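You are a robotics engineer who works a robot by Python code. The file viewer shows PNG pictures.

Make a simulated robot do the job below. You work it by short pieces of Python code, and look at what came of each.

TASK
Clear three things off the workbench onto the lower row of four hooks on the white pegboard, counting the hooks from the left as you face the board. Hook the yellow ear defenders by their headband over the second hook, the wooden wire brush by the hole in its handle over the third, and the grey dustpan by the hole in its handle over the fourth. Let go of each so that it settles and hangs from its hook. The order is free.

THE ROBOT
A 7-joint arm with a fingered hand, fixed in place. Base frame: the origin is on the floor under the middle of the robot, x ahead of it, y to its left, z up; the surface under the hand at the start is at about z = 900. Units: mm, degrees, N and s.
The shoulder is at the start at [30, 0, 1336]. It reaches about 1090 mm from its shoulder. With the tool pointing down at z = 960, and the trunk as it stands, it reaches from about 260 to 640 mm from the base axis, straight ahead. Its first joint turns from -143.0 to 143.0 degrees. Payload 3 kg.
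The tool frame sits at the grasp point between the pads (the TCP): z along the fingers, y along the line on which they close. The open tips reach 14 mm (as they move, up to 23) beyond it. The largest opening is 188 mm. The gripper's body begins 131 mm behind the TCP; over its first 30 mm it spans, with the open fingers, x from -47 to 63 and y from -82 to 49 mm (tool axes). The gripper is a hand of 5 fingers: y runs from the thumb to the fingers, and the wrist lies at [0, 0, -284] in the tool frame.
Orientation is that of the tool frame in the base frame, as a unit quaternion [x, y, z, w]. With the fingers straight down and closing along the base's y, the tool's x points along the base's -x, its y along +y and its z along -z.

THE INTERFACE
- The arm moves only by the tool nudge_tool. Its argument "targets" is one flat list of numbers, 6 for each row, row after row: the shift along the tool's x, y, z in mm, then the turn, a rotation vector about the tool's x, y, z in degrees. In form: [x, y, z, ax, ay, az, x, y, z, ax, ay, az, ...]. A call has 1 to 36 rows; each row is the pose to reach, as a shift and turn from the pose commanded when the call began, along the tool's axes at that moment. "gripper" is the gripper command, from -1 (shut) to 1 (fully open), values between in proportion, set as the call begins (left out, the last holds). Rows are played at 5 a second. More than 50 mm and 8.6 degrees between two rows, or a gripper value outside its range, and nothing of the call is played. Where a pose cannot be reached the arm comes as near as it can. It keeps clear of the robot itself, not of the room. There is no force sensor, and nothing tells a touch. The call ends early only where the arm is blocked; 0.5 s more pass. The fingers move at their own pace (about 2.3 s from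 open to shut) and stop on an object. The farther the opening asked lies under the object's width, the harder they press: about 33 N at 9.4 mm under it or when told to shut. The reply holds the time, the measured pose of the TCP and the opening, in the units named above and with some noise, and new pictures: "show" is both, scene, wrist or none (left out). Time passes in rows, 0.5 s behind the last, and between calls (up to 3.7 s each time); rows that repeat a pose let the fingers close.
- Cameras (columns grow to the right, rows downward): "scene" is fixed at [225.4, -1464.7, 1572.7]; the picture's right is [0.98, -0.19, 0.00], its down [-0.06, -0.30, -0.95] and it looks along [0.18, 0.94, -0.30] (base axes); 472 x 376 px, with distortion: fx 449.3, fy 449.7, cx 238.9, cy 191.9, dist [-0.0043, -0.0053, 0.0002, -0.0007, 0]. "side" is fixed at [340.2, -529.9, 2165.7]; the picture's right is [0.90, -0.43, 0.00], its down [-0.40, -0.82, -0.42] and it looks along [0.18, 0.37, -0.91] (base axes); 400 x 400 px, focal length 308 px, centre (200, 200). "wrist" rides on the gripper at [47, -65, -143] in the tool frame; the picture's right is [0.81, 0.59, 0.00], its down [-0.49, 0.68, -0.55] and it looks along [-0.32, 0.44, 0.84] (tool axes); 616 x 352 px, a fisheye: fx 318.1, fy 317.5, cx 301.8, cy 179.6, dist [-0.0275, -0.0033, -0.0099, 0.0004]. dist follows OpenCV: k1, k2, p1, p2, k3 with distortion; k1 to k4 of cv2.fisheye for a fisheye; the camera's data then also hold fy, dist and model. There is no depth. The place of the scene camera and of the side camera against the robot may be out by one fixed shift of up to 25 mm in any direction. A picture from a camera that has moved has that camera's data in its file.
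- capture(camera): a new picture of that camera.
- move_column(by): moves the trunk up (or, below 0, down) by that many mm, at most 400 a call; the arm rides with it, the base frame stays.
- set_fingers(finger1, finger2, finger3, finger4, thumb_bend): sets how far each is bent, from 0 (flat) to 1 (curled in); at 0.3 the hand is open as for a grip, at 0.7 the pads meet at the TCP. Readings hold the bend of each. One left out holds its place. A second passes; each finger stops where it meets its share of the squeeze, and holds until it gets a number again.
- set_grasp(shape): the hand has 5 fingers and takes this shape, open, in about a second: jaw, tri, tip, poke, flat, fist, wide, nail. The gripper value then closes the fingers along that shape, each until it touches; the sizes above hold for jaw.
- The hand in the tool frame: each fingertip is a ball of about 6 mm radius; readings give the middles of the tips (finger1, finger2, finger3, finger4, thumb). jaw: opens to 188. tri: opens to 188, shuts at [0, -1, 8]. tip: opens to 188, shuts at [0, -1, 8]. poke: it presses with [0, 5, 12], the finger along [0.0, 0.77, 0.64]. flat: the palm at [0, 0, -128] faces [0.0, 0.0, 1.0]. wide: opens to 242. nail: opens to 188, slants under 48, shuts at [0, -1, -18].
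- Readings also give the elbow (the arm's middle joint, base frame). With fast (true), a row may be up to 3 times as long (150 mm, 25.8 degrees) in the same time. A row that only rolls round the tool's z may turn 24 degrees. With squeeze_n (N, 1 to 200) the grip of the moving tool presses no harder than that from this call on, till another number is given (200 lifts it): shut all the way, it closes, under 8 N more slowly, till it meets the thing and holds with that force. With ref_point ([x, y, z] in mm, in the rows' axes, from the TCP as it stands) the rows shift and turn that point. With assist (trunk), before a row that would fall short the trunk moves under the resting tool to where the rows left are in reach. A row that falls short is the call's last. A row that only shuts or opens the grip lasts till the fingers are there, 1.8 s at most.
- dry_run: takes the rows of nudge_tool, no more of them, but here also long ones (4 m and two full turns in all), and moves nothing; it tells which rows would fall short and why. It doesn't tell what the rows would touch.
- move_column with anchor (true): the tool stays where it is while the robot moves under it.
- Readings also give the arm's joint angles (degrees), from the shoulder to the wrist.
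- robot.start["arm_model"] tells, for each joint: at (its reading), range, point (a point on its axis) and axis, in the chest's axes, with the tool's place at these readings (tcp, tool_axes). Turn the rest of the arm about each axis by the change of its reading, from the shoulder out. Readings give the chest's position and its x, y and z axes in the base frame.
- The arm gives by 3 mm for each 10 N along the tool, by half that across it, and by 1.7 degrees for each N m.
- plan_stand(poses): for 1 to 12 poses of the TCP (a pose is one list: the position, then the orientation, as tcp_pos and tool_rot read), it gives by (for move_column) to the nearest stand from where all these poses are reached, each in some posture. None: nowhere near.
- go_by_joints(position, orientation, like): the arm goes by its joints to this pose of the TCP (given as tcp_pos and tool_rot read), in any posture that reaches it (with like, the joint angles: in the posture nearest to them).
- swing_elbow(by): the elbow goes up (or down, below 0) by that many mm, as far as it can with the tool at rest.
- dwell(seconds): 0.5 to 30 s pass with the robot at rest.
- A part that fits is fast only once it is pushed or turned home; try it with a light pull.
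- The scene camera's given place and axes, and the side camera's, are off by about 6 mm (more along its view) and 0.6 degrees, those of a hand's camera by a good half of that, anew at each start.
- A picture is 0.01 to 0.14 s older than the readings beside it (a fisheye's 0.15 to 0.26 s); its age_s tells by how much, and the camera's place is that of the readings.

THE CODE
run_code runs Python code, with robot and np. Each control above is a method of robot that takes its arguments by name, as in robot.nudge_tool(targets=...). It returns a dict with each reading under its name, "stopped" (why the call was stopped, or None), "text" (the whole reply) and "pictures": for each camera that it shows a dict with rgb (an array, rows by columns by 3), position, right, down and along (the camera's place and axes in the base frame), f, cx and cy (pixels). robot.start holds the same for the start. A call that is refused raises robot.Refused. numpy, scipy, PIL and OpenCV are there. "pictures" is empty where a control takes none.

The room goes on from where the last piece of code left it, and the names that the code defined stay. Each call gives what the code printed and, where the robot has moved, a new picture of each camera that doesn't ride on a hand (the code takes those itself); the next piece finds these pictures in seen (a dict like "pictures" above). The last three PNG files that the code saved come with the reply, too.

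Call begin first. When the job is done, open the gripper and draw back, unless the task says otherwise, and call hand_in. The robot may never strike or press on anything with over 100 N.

Request:
begin()

```text
The code runs in /workdir/runs/start0.
time: 0.0
tcp_pos: [467.4, 52.8, 1535.7]
tool_rot: [0.001, 1.0, 0.0, 0.001]
width: 188.1
shape: jaw
bend: [0.3, 0.3, 0.3, 0.3, 0.3]
fingertips: [[94.9, -30.9, 8.5], [58.8, 81.2, 8.1], [-57.9, 81.1, 7.9], [-94.8, -31.2, 8.1], [0.1, -99.5, 7.9]]
joint angles: [-7.6, 9.0, 0.4, 9.2, -0.7, 38.8, -83.0]
elbow: [266.9, 29.7, 1829.0]
trunk travel left (down, up): [-445.0, 45.0]
chest position: [-0.6, 0.3, 1421.9]
chest axes: [[1.0, 0.0, 0.0], [0.0, 1.0, 0.0], [0.0, 0.0, 1.0]]
at 0 s; pictures: scene, side
```

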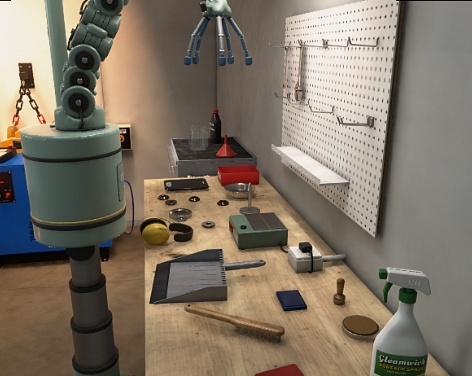

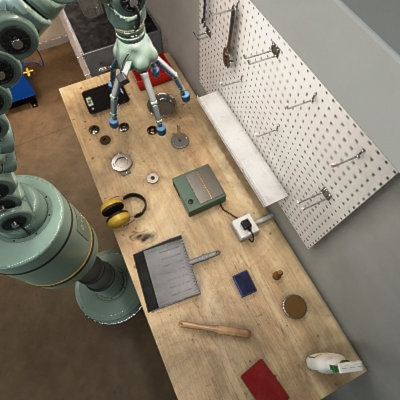

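```python
import json, cv2
from PIL import Image
for k,v in robot.start.items():
    if k!='pictures': print(k, v)
for k,p in robot.start['pictures'].items():
    print(k,{a:(b if a!='rgb' else b.shape) for a,b in p.items()})
def save(img,name,s=1,crop=None):
    if crop is not None:
        img=img[crop[1]:crop[3],crop[0]:crop[2]]
    im=cv2.resize(np.ascontiguousarray(img),None,fx=s,fy=s,interpolation=cv2.INTER_CUBIC)
    Image.fromarray(im).save(name)
S0=robot.start['pictures']
save(S0['scene']['rgb'],'a.png',3)
save(S0['side']['rgb'],'b.png',3)
r=robot.capture(camera='wrist')
print(r['text'])
W0=r['pictures']['wrist']
print({a:(b if a!='rgb' else b.shape) for a,b in W0.items()})
save(W0['rgb'],'c.png',2)
```

```text
stopped None
text time: 0.0
tcp_pos: [467.4, 52.8, 1535.7]
tool_rot: [0.001, 1.0, 0.0, 0.001]
width: 188.1
shape: jaw
bend: [0.3, 0.3, 0.3, 0.3, 0.3]
fingertips: [[94.9, -30.9, 8.5], [58.8, 81.2, 8.1], [-57.9, 81.1, 7.9], [-94.8, -31.2, 8.1], [0.1, -99.5, 7.9]]
joint angles: [-7.6, 9.0, 0.4, 9.2, -0.7, 38.8, -83.0]
elbow: [266.9, 29.7, 1829.0]
trunk travel left (down, up): [-445.0, 45.0]
chest position: [-0.6, 0.3, 1421.9]
chest axes: [[1.0, 0.0, 0.0], [0.0, 1.0, 0.0], [0.0, 0.0, 1.0]]
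time 0.0
tcp_pos [467.4, 52.8, 1535.7]
tool_rot [0.001, 1.0, 0.0, 0.001]
width 188.1
shape jaw
bend [0.3, 0.3, 0.3, 0.3, 0.3]
fingertips [[94.9, -30.9, 8.5], [58.8, 81.2, 8.1], [-57.9, 81.1, 7.9], [-94.8, -31.2, 8.1], [0.1, -99.5, 7.9]]
joint angles [-7.6, 9.0, 0.4, 9.2, -0.7, 38.8, -83.0]
elbow [266.9, 29.7, 1829.0]
trunk travel left (down, up) [-445.0, 45.0]
chest position [-0.6, 0.3, 1421.9]
chest axes [[1.0, 0.0, 0.0], [0.0, 1.0, 0.0], [0.0, 0.0, 1.0]]
arm_model {'at': [-7.57, 8.96, 0.35, 9.2, -0.68, 38.78, -82.97], 'range': [[-141.0, 141.0], [-24.0, 37.0], [-36.0, 36.0], [-17.0, 37.0], [-164.0, 164.0], [-39.0, 39.0], [-172.0, 172.0]], 'point': [[30.0, 0.0, -85.0], [57.9, 3.7, 117.5], [112.2, 10.5, 225.7], [266.7, 28.2, 406.6], [320.6, 34.7, 433.5], [467.2, 52.6, 398.1], [467.2, 52.6, 338.1]], 'axis': [[0.0, 0.0, -1.0], [-0.3952, 2.9739, 0.0], [1.7684, 0.235, -0.9041], [-0.5047, 3.9678, 0.0442], [0.8897, 0.1082, 0.4435], [-0.3628, 2.978, 0.0012], [-0.0002, 0.0004, -1.0]], 'slides': [False, False, False, False, False, False, False], 'tcp': [467.2, 52.7, 114.3], 'tool_axes': [[-1.0, 0.0014, 0.0002], [0.0014, 1.0, 0.0004], [-0.0002, 0.0004, -1.0]]}
scene {'position': array([  225.4, -1464.7,  1572.7]), 'right': array([ 0.9812, -0.1931,  0.    ]), 'down': array([-0.0581, -0.2954, -0.9536]), 'along': array([ 0.1842,  0.9357, -0.301 ]), 'f': 449.3, 'cx': 238.9, 'cy': 191.9, 'fy': 449.7, 'dist': array([-0.0043, -0.0053,  0.0002, -0.0007,  0.    ]), 'model': 'radial', 'age_s': 0.02, 'rgb': (376, 472, 3)}
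wrist {'position': array([ 419.3,  -12.6, 1679.8]), 'right': array([-0.8078,  0.5894,  0.    ]), 'down': array([0.4934, 0.6763, 0.547 ]), 'along': array([ 0.3225,  0.4419, -0.837 ]), 'f': 318.1, 'cx': 301.8, 'cy': 179.6, 'fy': 317.5, 'dist': array([-0.0275, -0.0033, -0.0099,  0.0004]), 'model': 'fisheye', 'age_s': 0.197, 'rgb': (352, 616, 3)}
side {'position': array([ 340.2, -529.9, 2165.7]), 'right': array([ 0.9008, -0.4343,  0.    ]), 'down': array([-0.395 , -0.8192, -0.4158]), 'along': array([ 0.1806,  0.3745, -0.9095]), 'f': 307.5, 'cx': 200.0, 'cy': 200.0, 'age_s': 0.027, 'rgb': (400, 400, 3)}
taken
{'position': array([ 419.3,  -12.6, 1679.8]), 'right': array([-0.8078,  0.5894,  0.    ]), 'down': array([0.4934, 0.6763, 0.547 ]), 'along': array([ 0.3225,  0.4419, -0.837 ]), 'f': 318.1, 'cx': 301.8, 'cy': 179.6, 'fy': 317.5, 'dist': array([-0.0275, -0.0033, -0.0099,  0.0004]), 'model': 'fisheye', 'age_s': 0.197, 'rgb': (352, 616, 3)}
at 0 s; pictures: a.png, b.png, c.png
```

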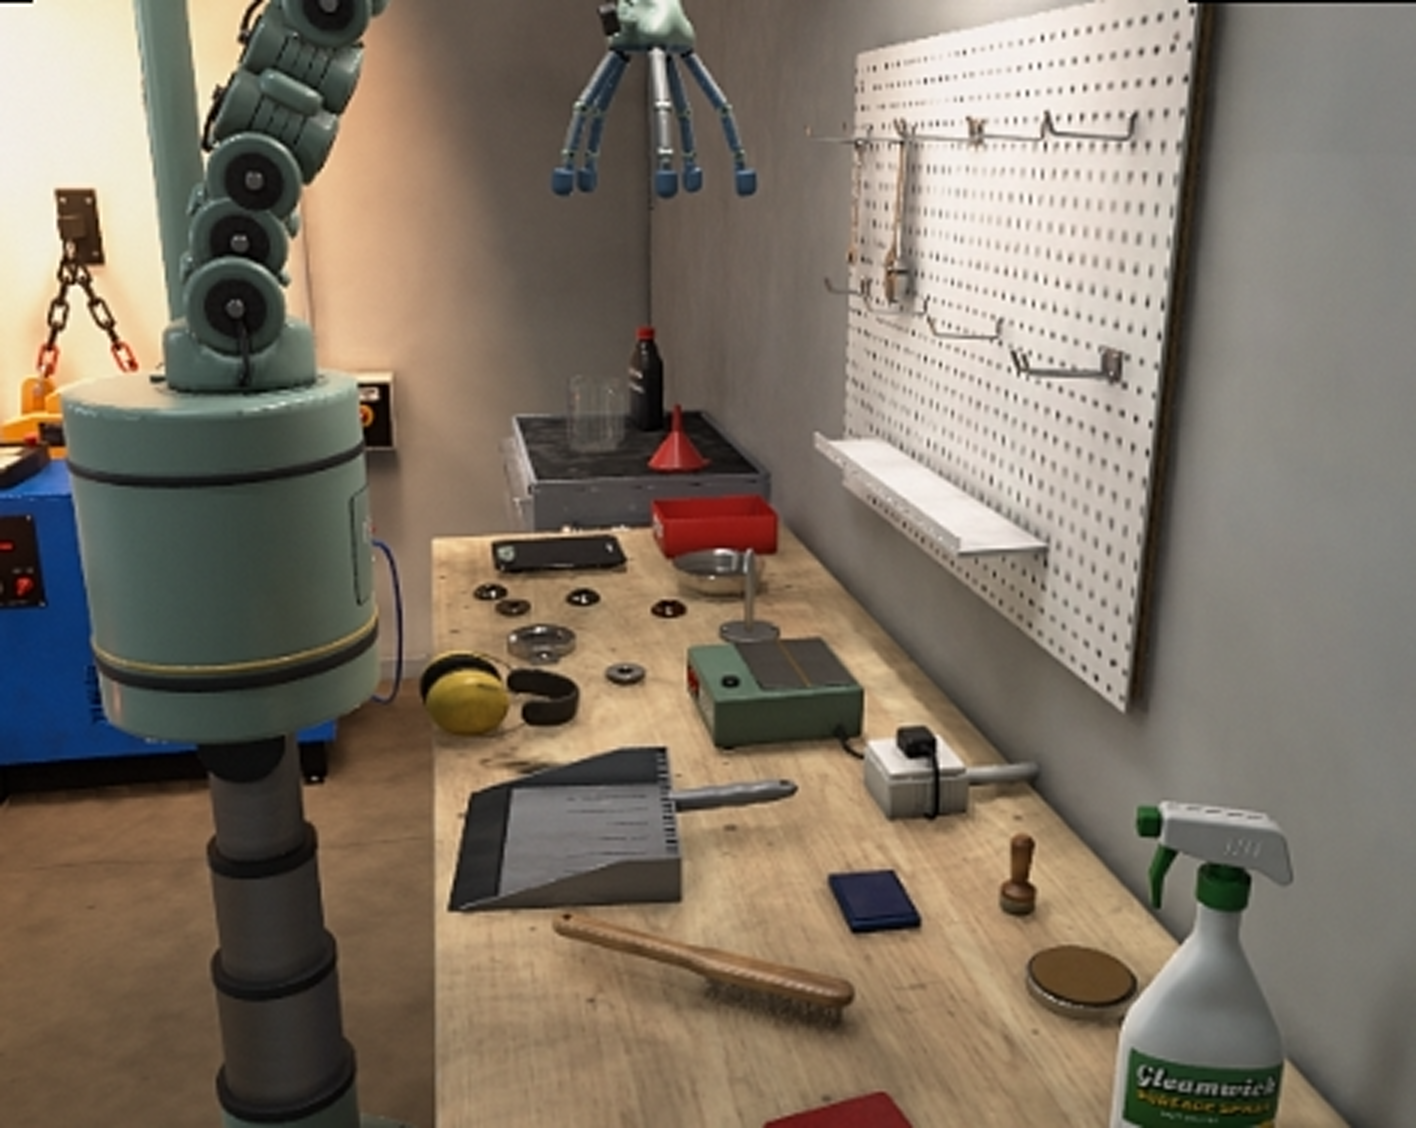

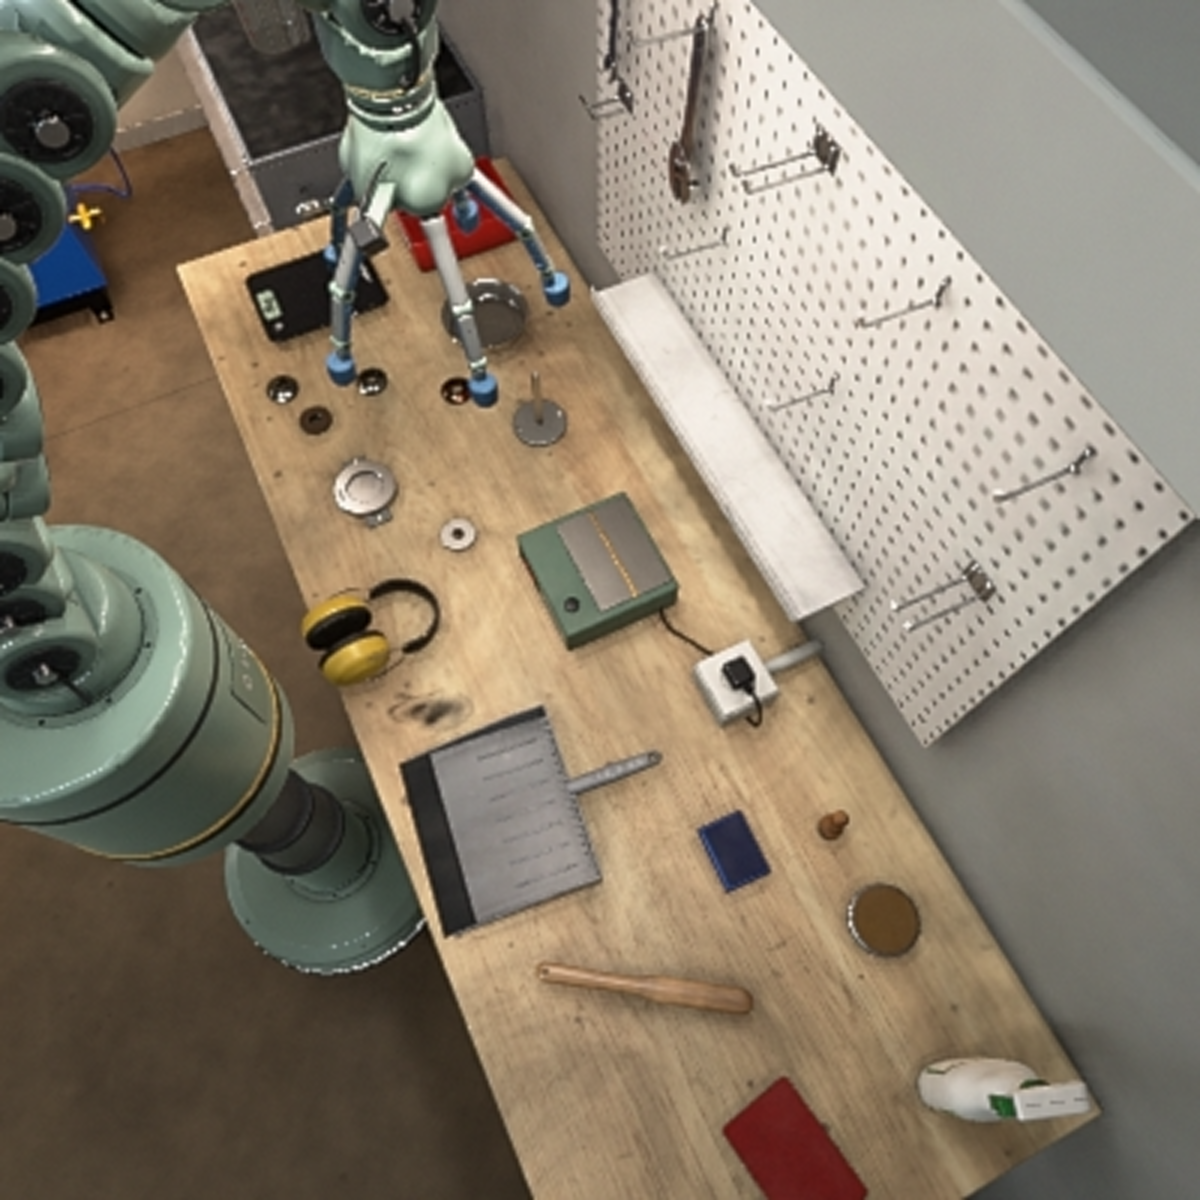

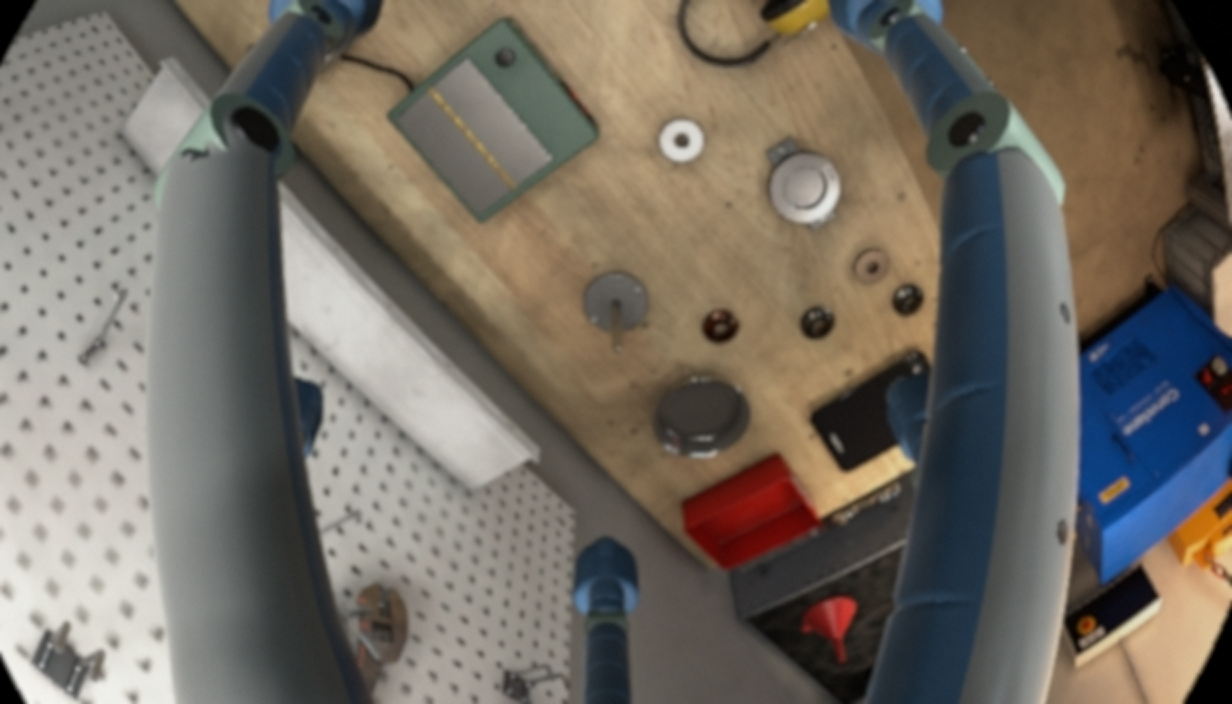

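```python
from scipy.spatial.transform import Rotation as Rot
np.set_printoptions(precision=1,suppress=True,linewidth=160)
def ray(p,u,v):
    fy=p.get('fy',p['f'])
    K=np.array([[p['f'],0,p['cx']],[0,fy,p['cy']],[0,0,1.]])
    pt=np.array([[[u,v]]],float)
    if p.get('model')=='fisheye':
        xd=(u-p['cx'])/p['f']; yd=(v-p['cy'])/fy
        td=np.hypot(xd,yd); k=p['dist']; t=td
        for _ in range(30):
            t=td/(1+k[0]*t**2+k[1]*t**4+k[2]*t**6+k[3]*t**8)
        s=np.sin(t)/max(td,1e-9)
        c=np.array([xd*s,yd*s,np.cos(t)])
    elif p.get('model')=='radial':
        x,y=cv2.undistortPoints(pt,K,np.array(p['dist']))[0,0]; c=np.array([x,y,1])
    else:
        c=np.array([(u-p['cx'])/p['f'],(v-p['cy'])/fy,1])
    d=c[0]*np.array(p['right'])+c[1]*np.array(p['down'])+c[2]*np.array(p['along'])
    return np.array(p['position'],float),d/np.linalg.norm(d)
def proj(p,X):
    X=np.atleast_2d(np.array(X,float))-np.array(p['position'])
    c=np.stack([X@np.array(p['right']),X@np.array(p['down']),X@np.array(p['along'])],1)
    fy=p.get('fy',p['f'])
    if p.get('model')=='fisheye':
        r=np.hypot(c[:,0],c[:,1]); t=np.arctan2(r,c[:,2]); k=p['dist']
        td=t*(1+k[0]*t**2+k[1]*t**4+k[2]*t**6+k[3]*t**8)
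        x=c[:,0]/np.maximum(r,1e-9)*td; y=c[:,1]/np.maximum(r,1e-9)*td
    else:
        x=c[:,0]/c[:,2]; y=c[:,1]/c[:,2]
        if p.get('model')=='radial':
            k=p['dist']; r2=x*x+y*y; f=1+k[0]*r2+k[1]*r2*r2+k[4]*r2**3
            x,y=x*f+2*k[2]*x*y+k[3]*(r2+2*x*x), y*f+k[2]*(r2+2*y*y)+2*k[3]*x*y
    return np.stack([x*p['f']+p['cx'],y*fy+p['cy']],1)
def tri(obs):
    A=np.zeros((3,3));b=np.zeros(3);rs=[]
    for p,u,v in obs:
        o,d=ray(p,u,v); M=np.eye(3)-np.outer(d,d); A+=M; b+=M@o; rs.append((o,M))
    X=np.linalg.solve(A,b)
    return X,np.array([np.linalg.norm(M@(X-o)) for o,M in rs])
def onz(p,u,v,z):
    o,d=ray(p,u,v); return o+d*(z-o[2])/d[2]
def onx(p,u,v,x):
    o,d=ray(p,u,v); return o+d*(x-o[0])/d[0]
def e3(u,v,s=3): return ((u+.5)/s-.5,(v+.5)/s-.5)
sc,sd=S0['scene'],S0['side']
pts={'h1tip':((827,281),(585,100)),'h2base':((925,305),(725,238)),'h3tip':((930,320),(768,403)),'h3base':((1000,330),(832,388)),
'h4tipA':((1012,352),(893,603)),'h4tipB':((1022,358),(906,624)),'h4base':((1112,365),(980,582)),
'boardcorner':((1126,712),(924,745)),'shelfcorner':((960,553),(795,618)),'shelfwall':((1047,548),(863,590)),
'panhole':((786,787),(655,758)),'brushhole':((568,918),(545,970)),'brushend':((852,992),(752,1000)),
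'panFL':((470,792),(402,765)),'panFR':((449,909),(446,936)),'panBR':((680,857),(600,880)),'panBL':((665,747),(543,707)),'band':((577,690),(438,605)),
'benchcorner':((433,540),(178,267)),'washer':((625,673),(457,534)),'thumb':((666,183),(484,390)),'f1':((562,182),(342,370)),'f4':((745,182),(557,288))}
for k,(a,b) in pts.items():
    print(k,*tri([(sc,*e3(*a)),(sd,*e3(*b))]))
save(sc['rgb'],'a.png',8,(260,80,400,200))
save(sd['rgb'],'b.png',6,(180,0,400,230))
save(sd['rgb'],'c.png',6,(90,180,270,350))
```

```text
h1tip [ 755.9  394.9 1400.9] [8.2 8.2]
h2base [ 805.3  130.2 1394.8] [6.7 6.7]
h3tip [ 731.6  -91.  1403.7] [6.2 6.2]
h3base [ 807.7  -96.6 1392. ] [5. 5.]
h4tipA [ 722.5 -331.6 1403.9] [6.3 6.3]
h4tipB [ 722.7 -353.6 1401.8] [6.3 6.3]
h4base [ 813.1 -345.4 1392.2] [6.3 6.3]
boardcorner [ 815.7 -423.6 1086.5] [5.4 5.4]
shelfcorner [ 719.2 -243.8 1191. ] [6.3 6.3]
shelfwall [ 809.3 -248.  1192.3] [5.3 5.3]
panhole [ 537.2 -271.6  963.2] [6.8 6.8]
brushhole [ 299.6 -446.6  946.6] [4.3 4.3]
brushend [ 512.  -586.1  939.8] [5.2 5.2]
panFL [ 225.3 -117.9  911.3] [7.8 7.8]
panFR [ 199.3 -352.1  910.5] [5.7 5.7]
panBR [ 407.1 -381.   957.7] [3.4 3.4]
panBL [ 433.7 -140.6  956.7] [5.8 5.8]
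band [359.5  71.2 943.6] [7.2 7.2]
benchcorner [182.6 915.6 906.4] [9.1 9.1]
washer [431.6 183.4 917. ] [6.2 6.2]
thumb [ 454.7  -57.  1542.2] [5.5 5.5]
f1 [ 355.4   14.5 1541.5] [5.5 5.5]
f4 [ 553.9   17.  1542. ] [6.6 6.6]
at 0 s; pictures: a.png, b.png, c.png
```

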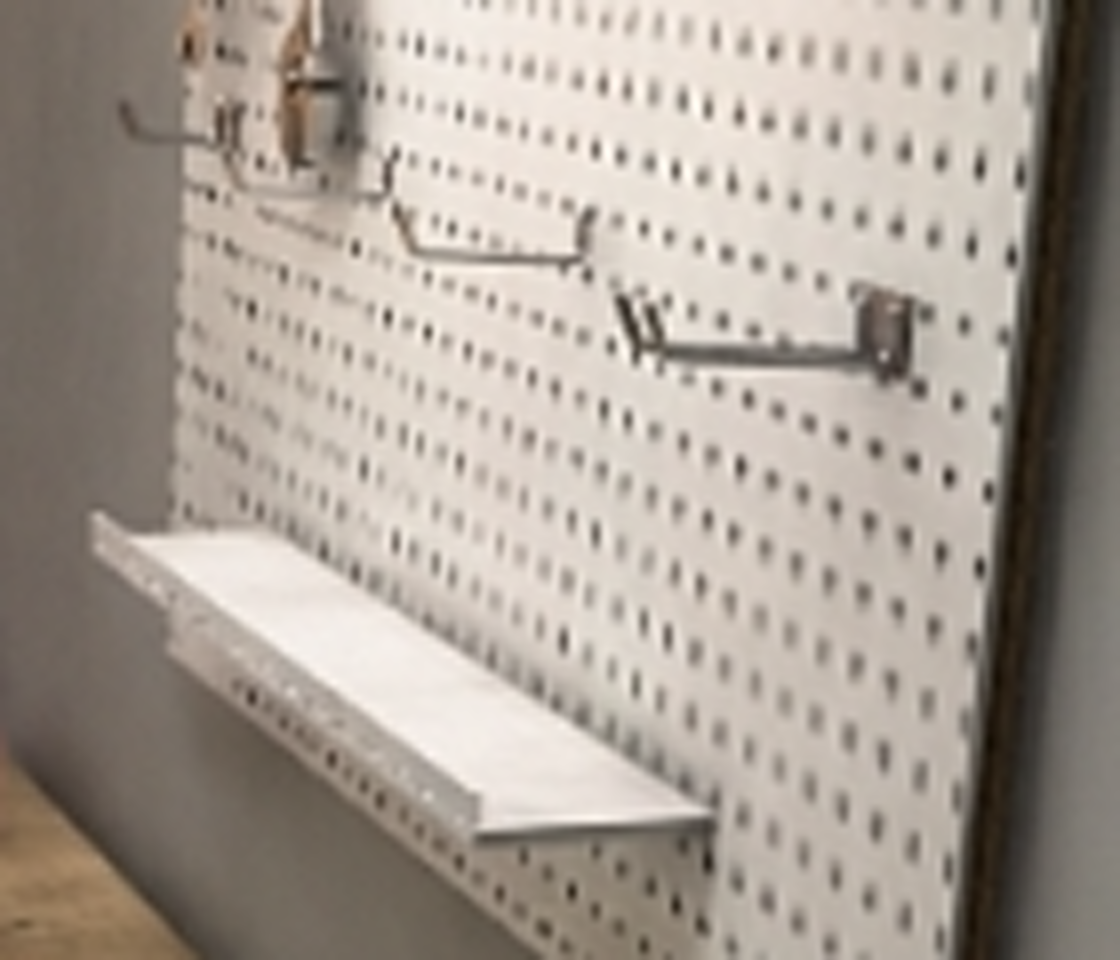

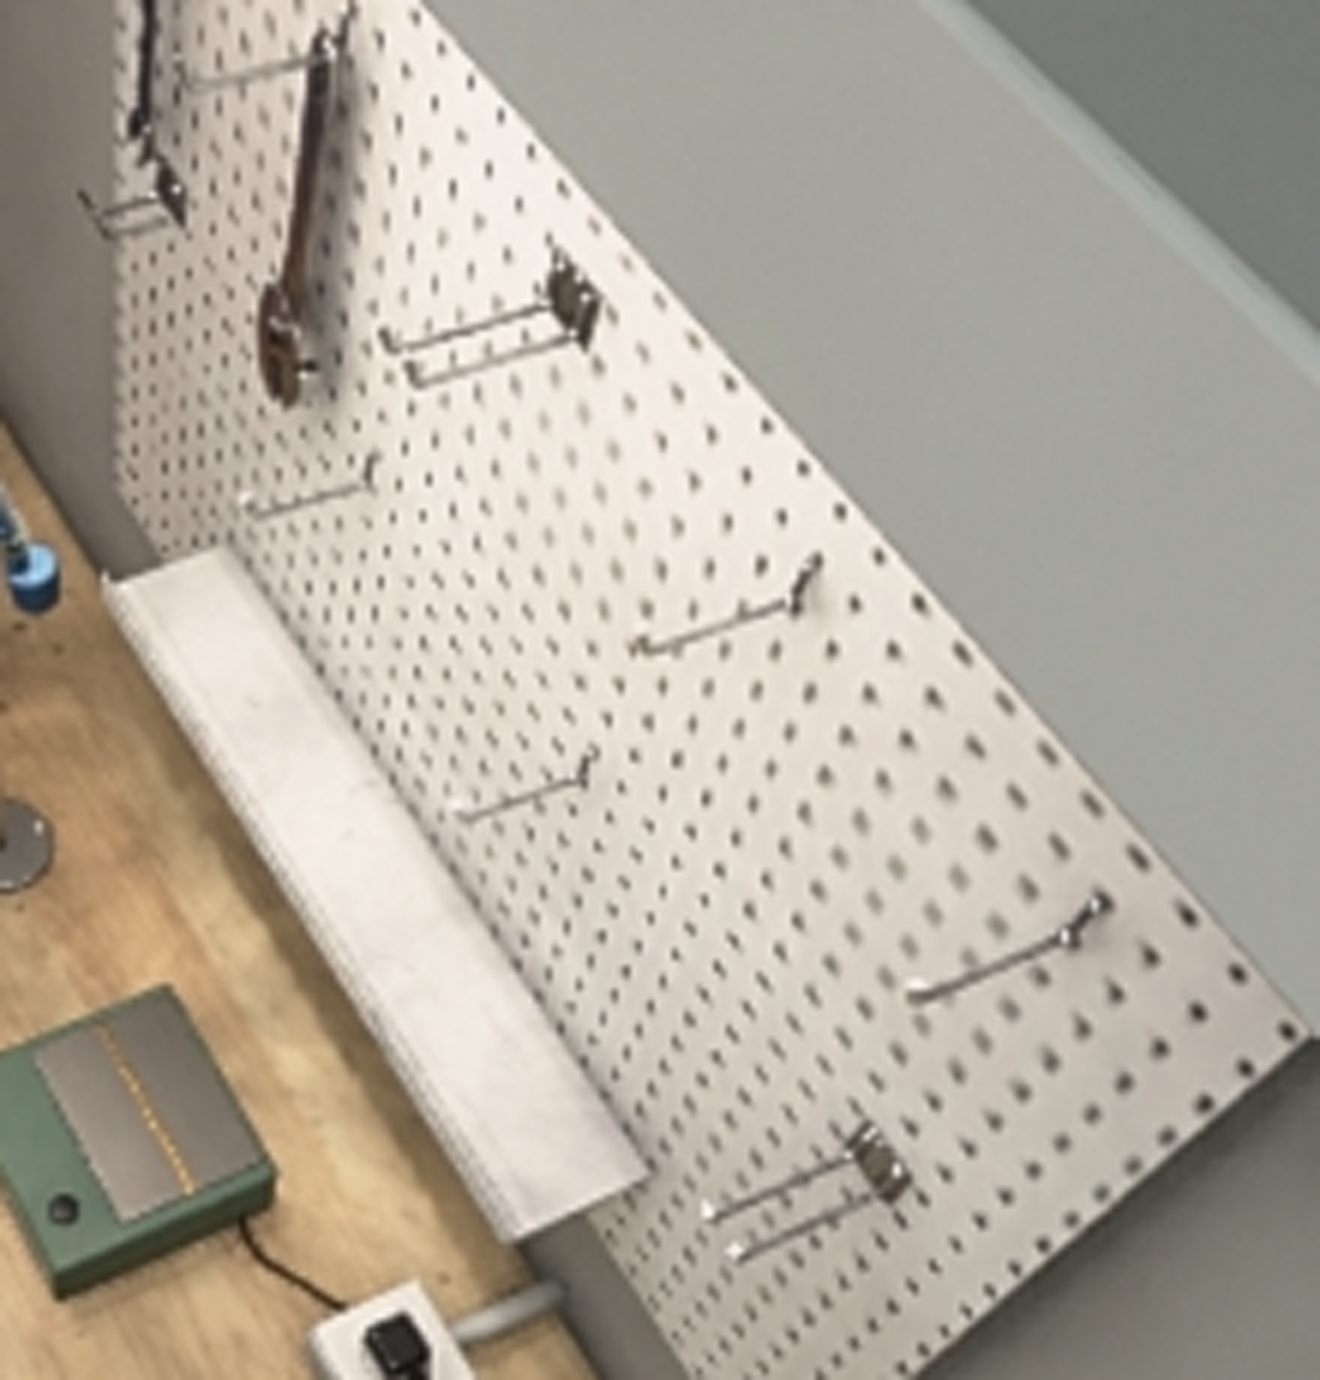

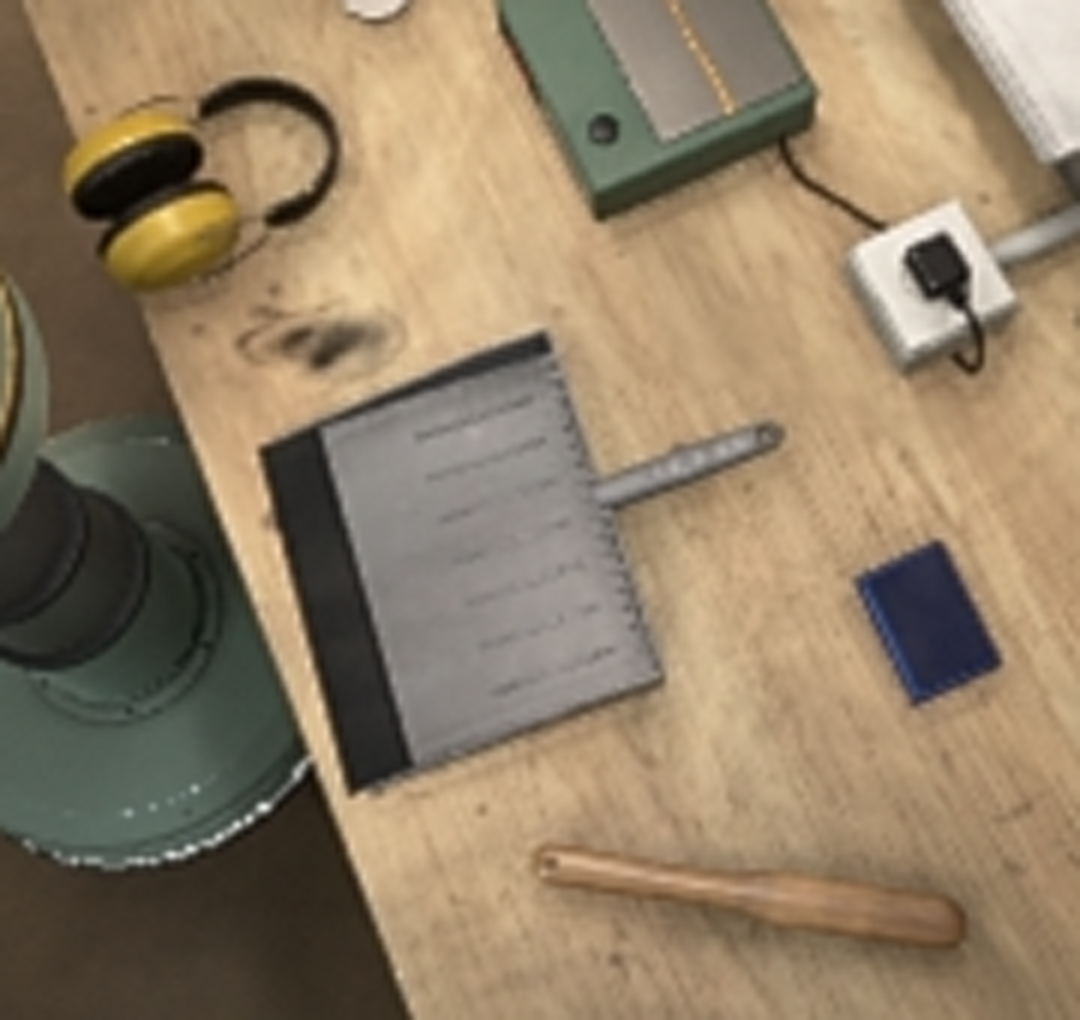

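```python
from scipy.optimize import least_squares
AM=robot.start['arm_model']
def fk(q,chestz=1421.9,allpts=False):
    R=np.eye(3);t=np.zeros(3);P=[]
    for i in range(7):
        a=np.array(AM['axis'][i]);p=np.array(AM['point'][i])
        P.append(R@p+t)
        Ri=Rot.from_rotvec(a*np.radians(q[i]-AM['at'][i])).as_matrix()
        t=R@(p-Ri@p)+t; R=R@Ri
    o=np.array([0,0,chestz])
    X=R@np.array(AM['tcp'])+t+o; RR=R@np.array(AM['tool_axes']).T
    if allpts: return X,RR,np.array(P)+o
    return X,RR
LO=np.array(AM['range'])[:,0];HI=np.array(AM['range'])[:,1]
def ik(X,R,q0,chestz):
    q0=np.clip(np.array(q0,float),LO+.01,HI-.01)
    sc_=np.array([1,3,2,4,1,3,1.])
    def f(q):
        x,r=fk(q,chestz)
        return np.r_[x-X,300*Rot.from_matrix(r@R.T).as_rotvec(),0.02*(q-q0)*sc_]
    s=least_squares(f,q0,bounds=(LO,HI))
    return s.x,np.linalg.norm(s.fun[:6])
ST={}
def upd(r):
    ST['r']=r
    if 'tcp_pos' in r:
        ST['X']=np.array(r['tcp_pos']);ST['R']=Rot.from_quat(r['tool_rot']).as_matrix()
        ST['q']=np.array(r['joint angles']);ST['cz']=r['chest position'][2]
    return r
upd(robot.start)
def stat():
    r=ST['r']; print('t',r.get('time'),'X',ST['X'],'z',np.round(ST['R'][:,2],3).tolist(),'x',np.round(ST['R'][:,0],3).tolist(),'w',r.get('width'),'q',ST['q'],'cz',ST['cz'],'stop',r.get('stopped'))
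def Rz(a): return Rot.from_euler('z',a,degrees=True).as_matrix()
def Ry(a): return Rot.from_euler('y',a,degrees=True).as_matrix()
def Rx(a): return Rot.from_euler('x',a,degrees=True).as_matrix()
RD=np.diag([-1.,1,-1])
def ori(yaw=0,pitch=0,roll=0):
    # pitch 0: down, 90: along +x ; roll: turn about the vertical before pitching
    return Rz(yaw)@Ry(-pitch)@Rz(roll)@RD
def quat(R): return Rot.from_matrix(R).as_quat().tolist()
CMD={'X':ST['X'].copy(),'R':ST['R'].copy()}
def sync(): CMD['X']=ST['X'].copy();CMD['R']=ST['R'].copy()
def interp(X0,R0,X1,R1,step,astep):
    rv=Rot.from_matrix(R0.T@R1).as_rotvec()
    n=int(max(1,np.ceil(np.linalg.norm(X1-X0)/step),np.ceil(np.degrees(np.linalg.norm(rv))/astep)))
    return [(X0+(X1-X0)*k/n,R0@Rot.from_rotvec(rv*k/n).as_matrix()) for k in range(1,n+1)]
def rows_of(poses,X0,R0):
    out=[]
    for X,R in poses:
        out+=list(R0.T@(X-X0))+list(np.degrees(Rot.from_matrix(R0.T@R).as_rotvec()))
    return [float(a) for a in out]
def play(poses,**kw):
    for i in range(0,len(poses),36):
        ch=poses[i:i+36]
        r=upd(robot.nudge_tool(targets=rows_of(ch,CMD['X'],CMD['R']),**kw))
        CMD['X'],CMD['R']=ch[-1][0].copy(),ch[-1][1].copy()
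        err=np.linalg.norm(ST['X']-CMD['X'])
        if r['stopped'] or err>8:
            print('!! stopped/short',err,r['stopped'],r['text'][:600]); sync(); return False
    return True
def move(X=None,R=None,step=30,astep=6,**kw):
    X=CMD['X'] if X is None else np.array(X,float); R=CMD['R'] if R is None else R
    return play(interp(CMD['X'],CMD['R'],X,R,step,astep),**kw)
def dry(way):
    r=robot.dry_run(targets=rows_of([(np.array(a,float),b) for a,b in way],CMD['X'],CMD['R'])); print(r['text']); return r
PIC={}
def cap(name=None,cam='wrist'):
    p=robot.capture(camera=cam)['pictures'][cam]
    p['X']=ST['X'].copy();p['R']=ST['R'].copy()
    if name: PIC[name]=p
    return p
CAMP=np.array([47,-65,-143.]);CAMA=np.array([-0.32,0.44,0.84])
for nm,X,R in [('ear',[340,80,930],ori()),('pan',[480,-260,945],ori()),('brush',[390,-490,930],ori(0,0,147)),('brush2',[390,-490,930],ori(0,0,-33)),
  ('h2',[700,135,1350],ori(0,60)),('h2',[730,135,1330],ori(0,90)),('h3',[680,-90,1330],ori(0,45)),('h3',[750,-90,1300],ori(0,90)),('h4',[690,-340,1350],ori(0,45)),('h4',[750,-340,1320],ori(0,90))]:
    print(nm,X,robot.plan_stand(poses=[list(map(float,X))+quat(R)])['text'])
    for cz in (1421.9,1250,1100):
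        q,e=ik(np.array(X,float),R,ST['q'],cz); print('   ',cz,q,round(e,1))
```

```text
ear [340, 80, 930] by: 0.0
    1421.9 [-15.5  33.9   0.9  15.4   1.3   5.6 -77.6] 0.0
    1250 [-12.5  24.9  -1.3  23.7   3.6   3.5 -78.7] 0.0
    1100 [-12.6  15.7  -1.3  26.4   4.    9.1 -79. ] 0.0
pan [480, -260, 945] by: 0.0
    1421.9 [  29.8   37.     0.1   -3.1    0.1   26.5 -120. ] 18.0
    1250 [  20.5   26.4    6.9    7.3   -2.8   23.8 -123.2] 0.0
    1100 [  18.4   19.5    8.4    9.5   -8.7   27.5 -121.7] 0.0
brush [390, -490, 930] by: 0.0
    1421.9 [  45.6   37.     3.7   10.7 -164.    -5.7 -124.2] 87.4
    1250 [  60.7   28.8   -5.    16.7 -164.    -7.  -122.3] 53.0
    1100 [  73.6   23.8  -15.4   15.  -164.   -14.3 -112.2] 33.4
brush2 [390, -490, 930] by: 0.0
    1421.9 [  53.5   37.     0.1   -4.     0.1   25.4 -110.7] 83.7
    1250 [  53.5   32.1    0.1   -4.9    0.    33.2 -110.7] 29.8
    1100 [  53.5   27.1    0.1   -4.9   -0.    38.8 -110.7] 14.7
h2 [700, 135, 1350] by: 0.0
    1421.9 [ 13.8  17.9 -36.   13.8 -43.5   7.8  11.2] 13.7
    1250 [  5.2  10.7 -20.6  13.7   3.9  10.3 -54.8] 0.0
    1100 [ -8.    9.1  -7.8   8.9  -6.8  19.8 -66.8] 0.0
h2 [730, 135, 1330] by: 0.0
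    1421.9 [-48.4  27.9  24.   10.4   1.1 -12.4 -95.6] 0.0
    1250 [  -3.3   18.7   -9.    17.7   29.9  -12.9 -103.7] 0.0
    1100 [   2.3   11.7  -11.3   16.9   43.7   -5.1 -114. ] 0.0
h3 [680, -90, 1330] by: 0.0
    1421.9 [ -13.8   16.6   22.8   13.6   -9.2    8.7 -117.5] 0.0
    1250 [  -1.6   11.4   10.    12.7   -6.3   16.4 -104.4] 0.0
    1100 [   3.7   10.4    4.7    4.3    0.4   29.  -101.8] 0.0
h3 [750, -90, 1300] by: 0.0
    1421.9 [  6.3  29.6   1.8  11.2 -14.1 -14.8 -80. ] 0.0
    1250 [ -8.1  20.   14.1  16.  -28.2 -12.1 -80.8] 0.0
    1100 [ -9.1  12.9  13.7  15.9 -33.8  -5.  -78.5] 0.0
h4 [690, -340, 1350] by: 0.0
    1421.9 [  24.9   23.8   11.3    1.3   26.4   23.9 -140. ] 0.0
    1250 [  35.    20.8    3.6   -4.2   25.2   32.1 -120.6] 12.0
    1100 [  33.7   16.6    3.9   -4.3   23.2   33.9 -115.5] 58.5
h4 [750, -340, 1320] by: 0.0
    1421.9 [ 37.   34.1  -6.1   0.2 -67.   -8.6 -28.4] 17.7
    1250 [ 39.7  24.8  -7.8   7.3 -59.   -9.7 -29.9] 0.0
    1100 [  19.1   24.7   18.3   -5.1   61.9   22.  -143.4] 0.0
at 0 s; pictures: scene, side
```

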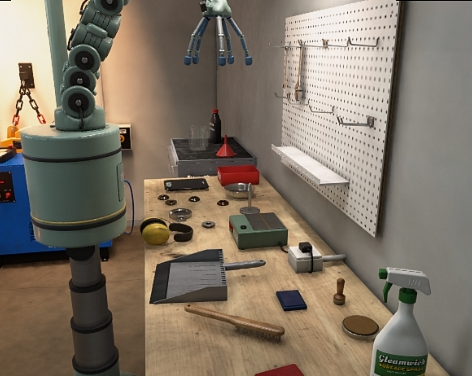

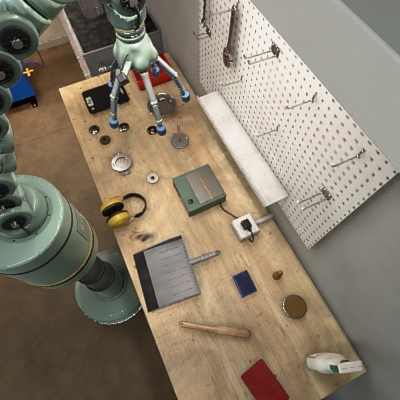

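```python
r=upd(robot.move_column(by=-150)); sync(); stat(); print(fk(ST['q'],ST['cz'])[0])
dry([([600,-100,1380],ori(0,50))])
```

```text
t 2.5 X [ 467.2   53.2 1489.7] z [0.002, -0.0, -1.0] x [-1.0, 0.002, -0.002] w 188.1 q [-19.3   8.4   6.4  10.4 -12.6  37.4 -81. ] cz 1389.9 stop None
[ 460.    57.1 1490.4]
every row is in reach
fingertips at the last pose, as now bent (base frame): [[545.0, -131.0, 1302.0], [568.0, -19.0, 1329.0], [644.0, -19.0, 1419.0], [667.0, -131.0, 1447.0], [606.0, -200.0, 1374.0]]
at 3 s; pictures: scene, side
```

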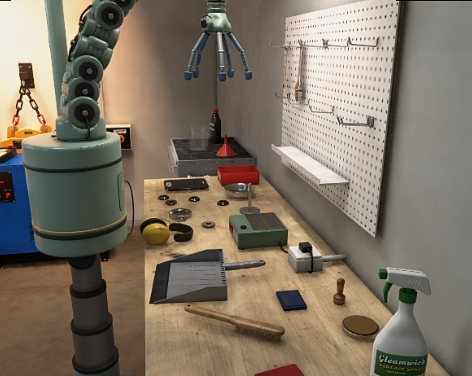

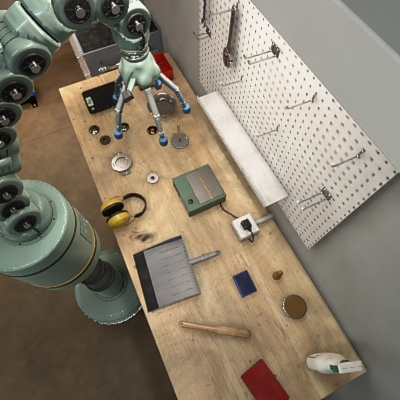

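```python
print(r['text'])
```

```text
time: 2.5
tcp_pos: [467.2, 53.2, 1489.7]
tool_rot: [0.001, 1.0, 0.0, 0.001]
width: 188.1
shape: jaw
bend: [0.3, 0.3, 0.3, 0.3, 0.3]
fingertips: [[94.9, -30.9, 8.5], [58.8, 81.2, 8.1], [-57.9, 81.1, 7.9], [-94.8, -31.2, 8.1], [0.1, -99.5, 7.9]]
joint angles: [-19.3, 8.4, 6.4, 10.4, -12.6, 37.4, -81.0]
elbow: [266.7, 18.9, 1793.8]
out of reach, approached as far as the arm can: row 1
trunk travel left (down, up): [-414.0, 76.0]
chest position: [-0.6, -1.7, 1389.9]
chest axes: [[1.0, 0.0, 0.0], [0.0, 1.0, 0.0], [0.0, 0.0, 1.0]]
at 3 s; pictures: none, as the robot has not moved
```

```python
move([600,-100,1380],ori(0,50)); stat(); print(fk(ST['q'],ST['cz'])[0])
p=cap('h3a'); save(p['rgb'],'a.png',2)
```

```text
t 4.8 X [ 597.5  -99.6 1381.9] z [0.76, 0.0, -0.65] x [-0.65, 0.0, -0.76] w 188.1 q [ 15.    3.4   8.7  31.7 -30.4  -1.3 -84.4] cz 1389.9 stop None
[ 424.  -114.6 1455.1]
at 5 s; pictures: scene, side, a.png
```

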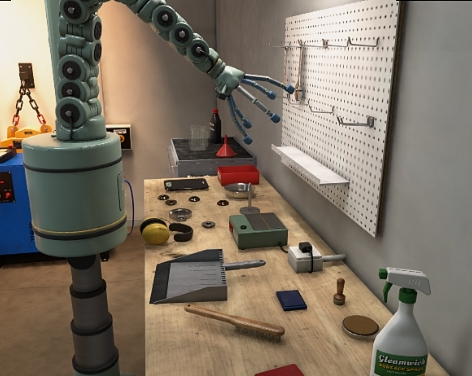

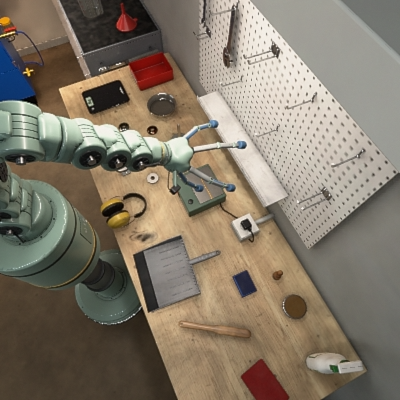

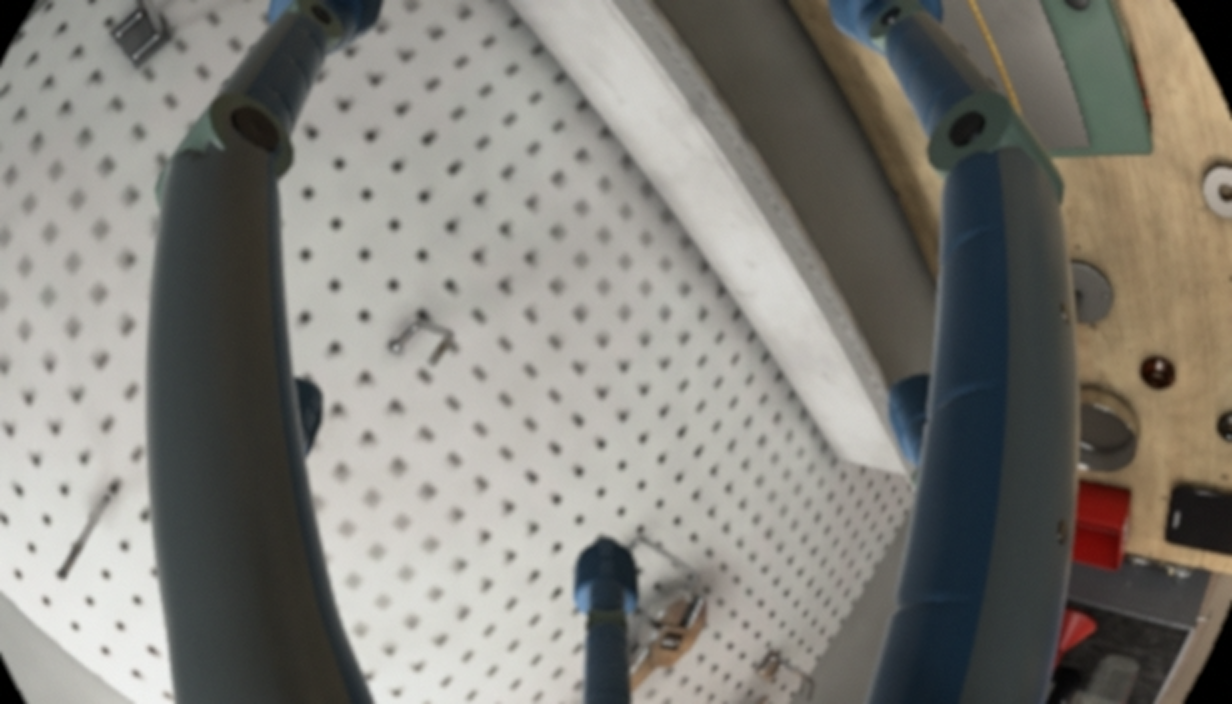

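```python
def settle(s=0.6): upd(robot.dwell(seconds=s))
def tips(X,R): return X+np.array(ST['r']['fingertips'])@R.T
def lookpose(T,R,dist,off=(0,0,0)):
    C=np.array(T,float)-R@(CAMA/np.linalg.norm(CAMA))*dist+np.array(off)
    return C-R@CAMP
settle(); stat(); cap('h3a')
H2=np.array([760,140,1385.]);H3=np.array([760,-85,1385.]);H4=np.array([755,-333,1385.])
views=[('h3b',H3,ori(10,60,0),240),('h3c',H3,ori(-50,65,0),240),('h3d',H3,ori(-20,30,0),260),('h4a',H4,ori(-55,65,0),240),('h4b',H4,ori(-25,35,0),250),('h4c',H4,ori(-15,70,0),240)]
way=[]
for n,T,R,d in views:
    X=lookpose(T,R,d); print(n,X,tips(X,R)[:,0].max()); way.append((X,R))
dry(way);
```

```text
t 5.4 X [ 597.  -100.1 1382.8] z [0.764, 0.001, -0.645] x [-0.645, -0.002, -0.764] w 188.1 q [ 15.2   3.4   8.6  31.8 -30.4  -1.6 -84.4] cz 1389.9 stop None
h3b [ 702.6 -136.3 1388.5] 761.557280882453
h3c [ 686.8  -60.8 1382.7] 769.2974575503581
h3d [ 678.4 -107.8 1432.1] 756.9541810779155
h4a [ 684.2 -302.6 1382.7] 768.7992147170916
h4b [ 676.8 -346.1 1420.9] 758.1918521085958
h4c [ 681.6 -355.3 1377. ] 728.9347448489327
every row is in reach
fingertips at the last pose, as now bent (base frame): [[649.0, -379.0, 1284.0], [690.0, -274.0, 1318.0], [729.0, -284.0, 1429.0], [713.0, -396.0, 1463.0], [663.0, -454.0, 1373.0]]
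at 5 s; pictures: scene, side
```

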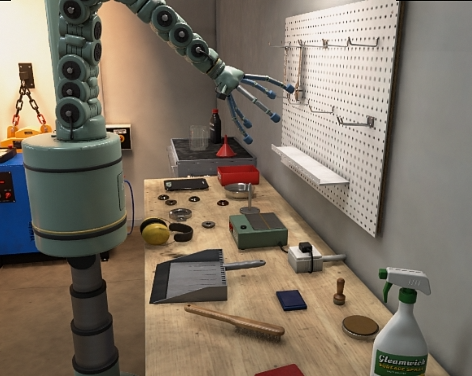

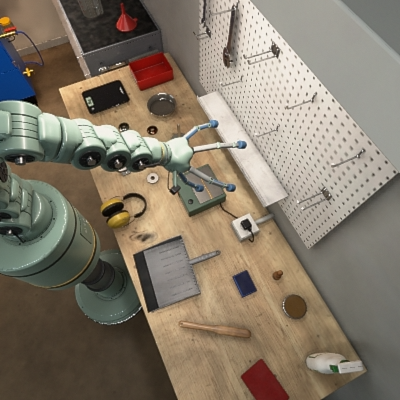

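```python
def go(X=None,R=None,**kw):
    sync(); ok=move(X,R,**kw); settle(0.5); return ok
def safeview(T,R,d,xmax=695):
    while tips(lookpose(T,R,d),R)[:,0].max()>xmax: d+=5
    return lookpose(T,R,d),d
views=[('h3b',H3,ori(10,60,0)),('h3c',H3,ori(-50,65,0)),('h3d',H3,ori(-20,35,0)),('h4a',H4,ori(-55,65,0)),('h4b',H4,ori(-25,40,0)),('h4c',H4,ori(-15,70,0))]
for n,T,R in views:
    X,d=safeview(T,R,200)
    ok=go(X,R); print(n,X,d); stat(); cap(n)
    if not ok: break
def mosaic(ims,cols,name,s=1):
    rows=[np.hstack(ims[i:i+cols]+[np.zeros_like(ims[0])]*(cols-len(ims[i:i+cols]))) for i in range(0,len(ims),cols)]
    save(np.vstack(rows),name,s)
mosaic([PIC[n]['rgb'] for n,_,_ in views if n in PIC],2,'a.png',1.3)
```

```text
h3b [ 634.8 -186.2 1400.6] 325
t 7.4 X [ 635.9 -188.2 1399.3] z [0.852, 0.151, -0.502] x [-0.494, -0.086, -0.865] w 188.1 q [  11.2    5.3   36.7   24.7  -35.     5.4 -135.9] cz 1390.2 stop None
h3c [ 609.3  -26.5 1388.3] 325
t 10.8 X [ 612.5  -25.7 1385.9] z [0.581, -0.694, -0.424] x [-0.269, 0.328, -0.906] w 188.1 q [ -29.3   11.3   -1.6   25.5  104.2  -21.5 -138.7] cz 1389.8 stop None
!! stopped/short 59.73737818008747 None time: 12.1
tcp_pos: [613.4, -72.1, 1422.5]
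tool_rot: [0.262, 0.867, -0.141, 0.4]
width: 188.1
shape: jaw
bend: [0.3, 0.3, 0.3, 0.3, 0.3]
fingertips: [[94.9, -30.9, 8.5], [58.8, 81.2, 8.1], [-57.9, 81.1, 7.9], [-94.8, -31.2, 8.1], [0.1, -99.5, 7.9]]
joint angles: [-20.0, 5.0, 8.7, 26.6, 99.1, -16.9, -173.1]
elbow: [253.7, 20.3, 1740.8]
out of reach, approached as far as the arm can: row 5 (row 5: joint 7 at its end (1 is at the shoulder); short by 15.0 mm and 5.0 degrees)
joints allow a turn about the tool's z of: [360.0, 0.0]
trunk travel left (down, up): [-414.0, 76.0]
chest position: [-0.9, 
h3d [ 615.4 -117.6 1461.2] 330
t 12.6 X [ 613.5  -72.5 1422.7] z [0.617, -0.457, -0.641] x [-0.542, 0.344, -0.767] w 188.1 q [ -20.     5.     8.6   26.6   99.1  -16.9 -172.8] cz 1389.8 stop None
at 13 s; pictures: scene, side, a.png
```

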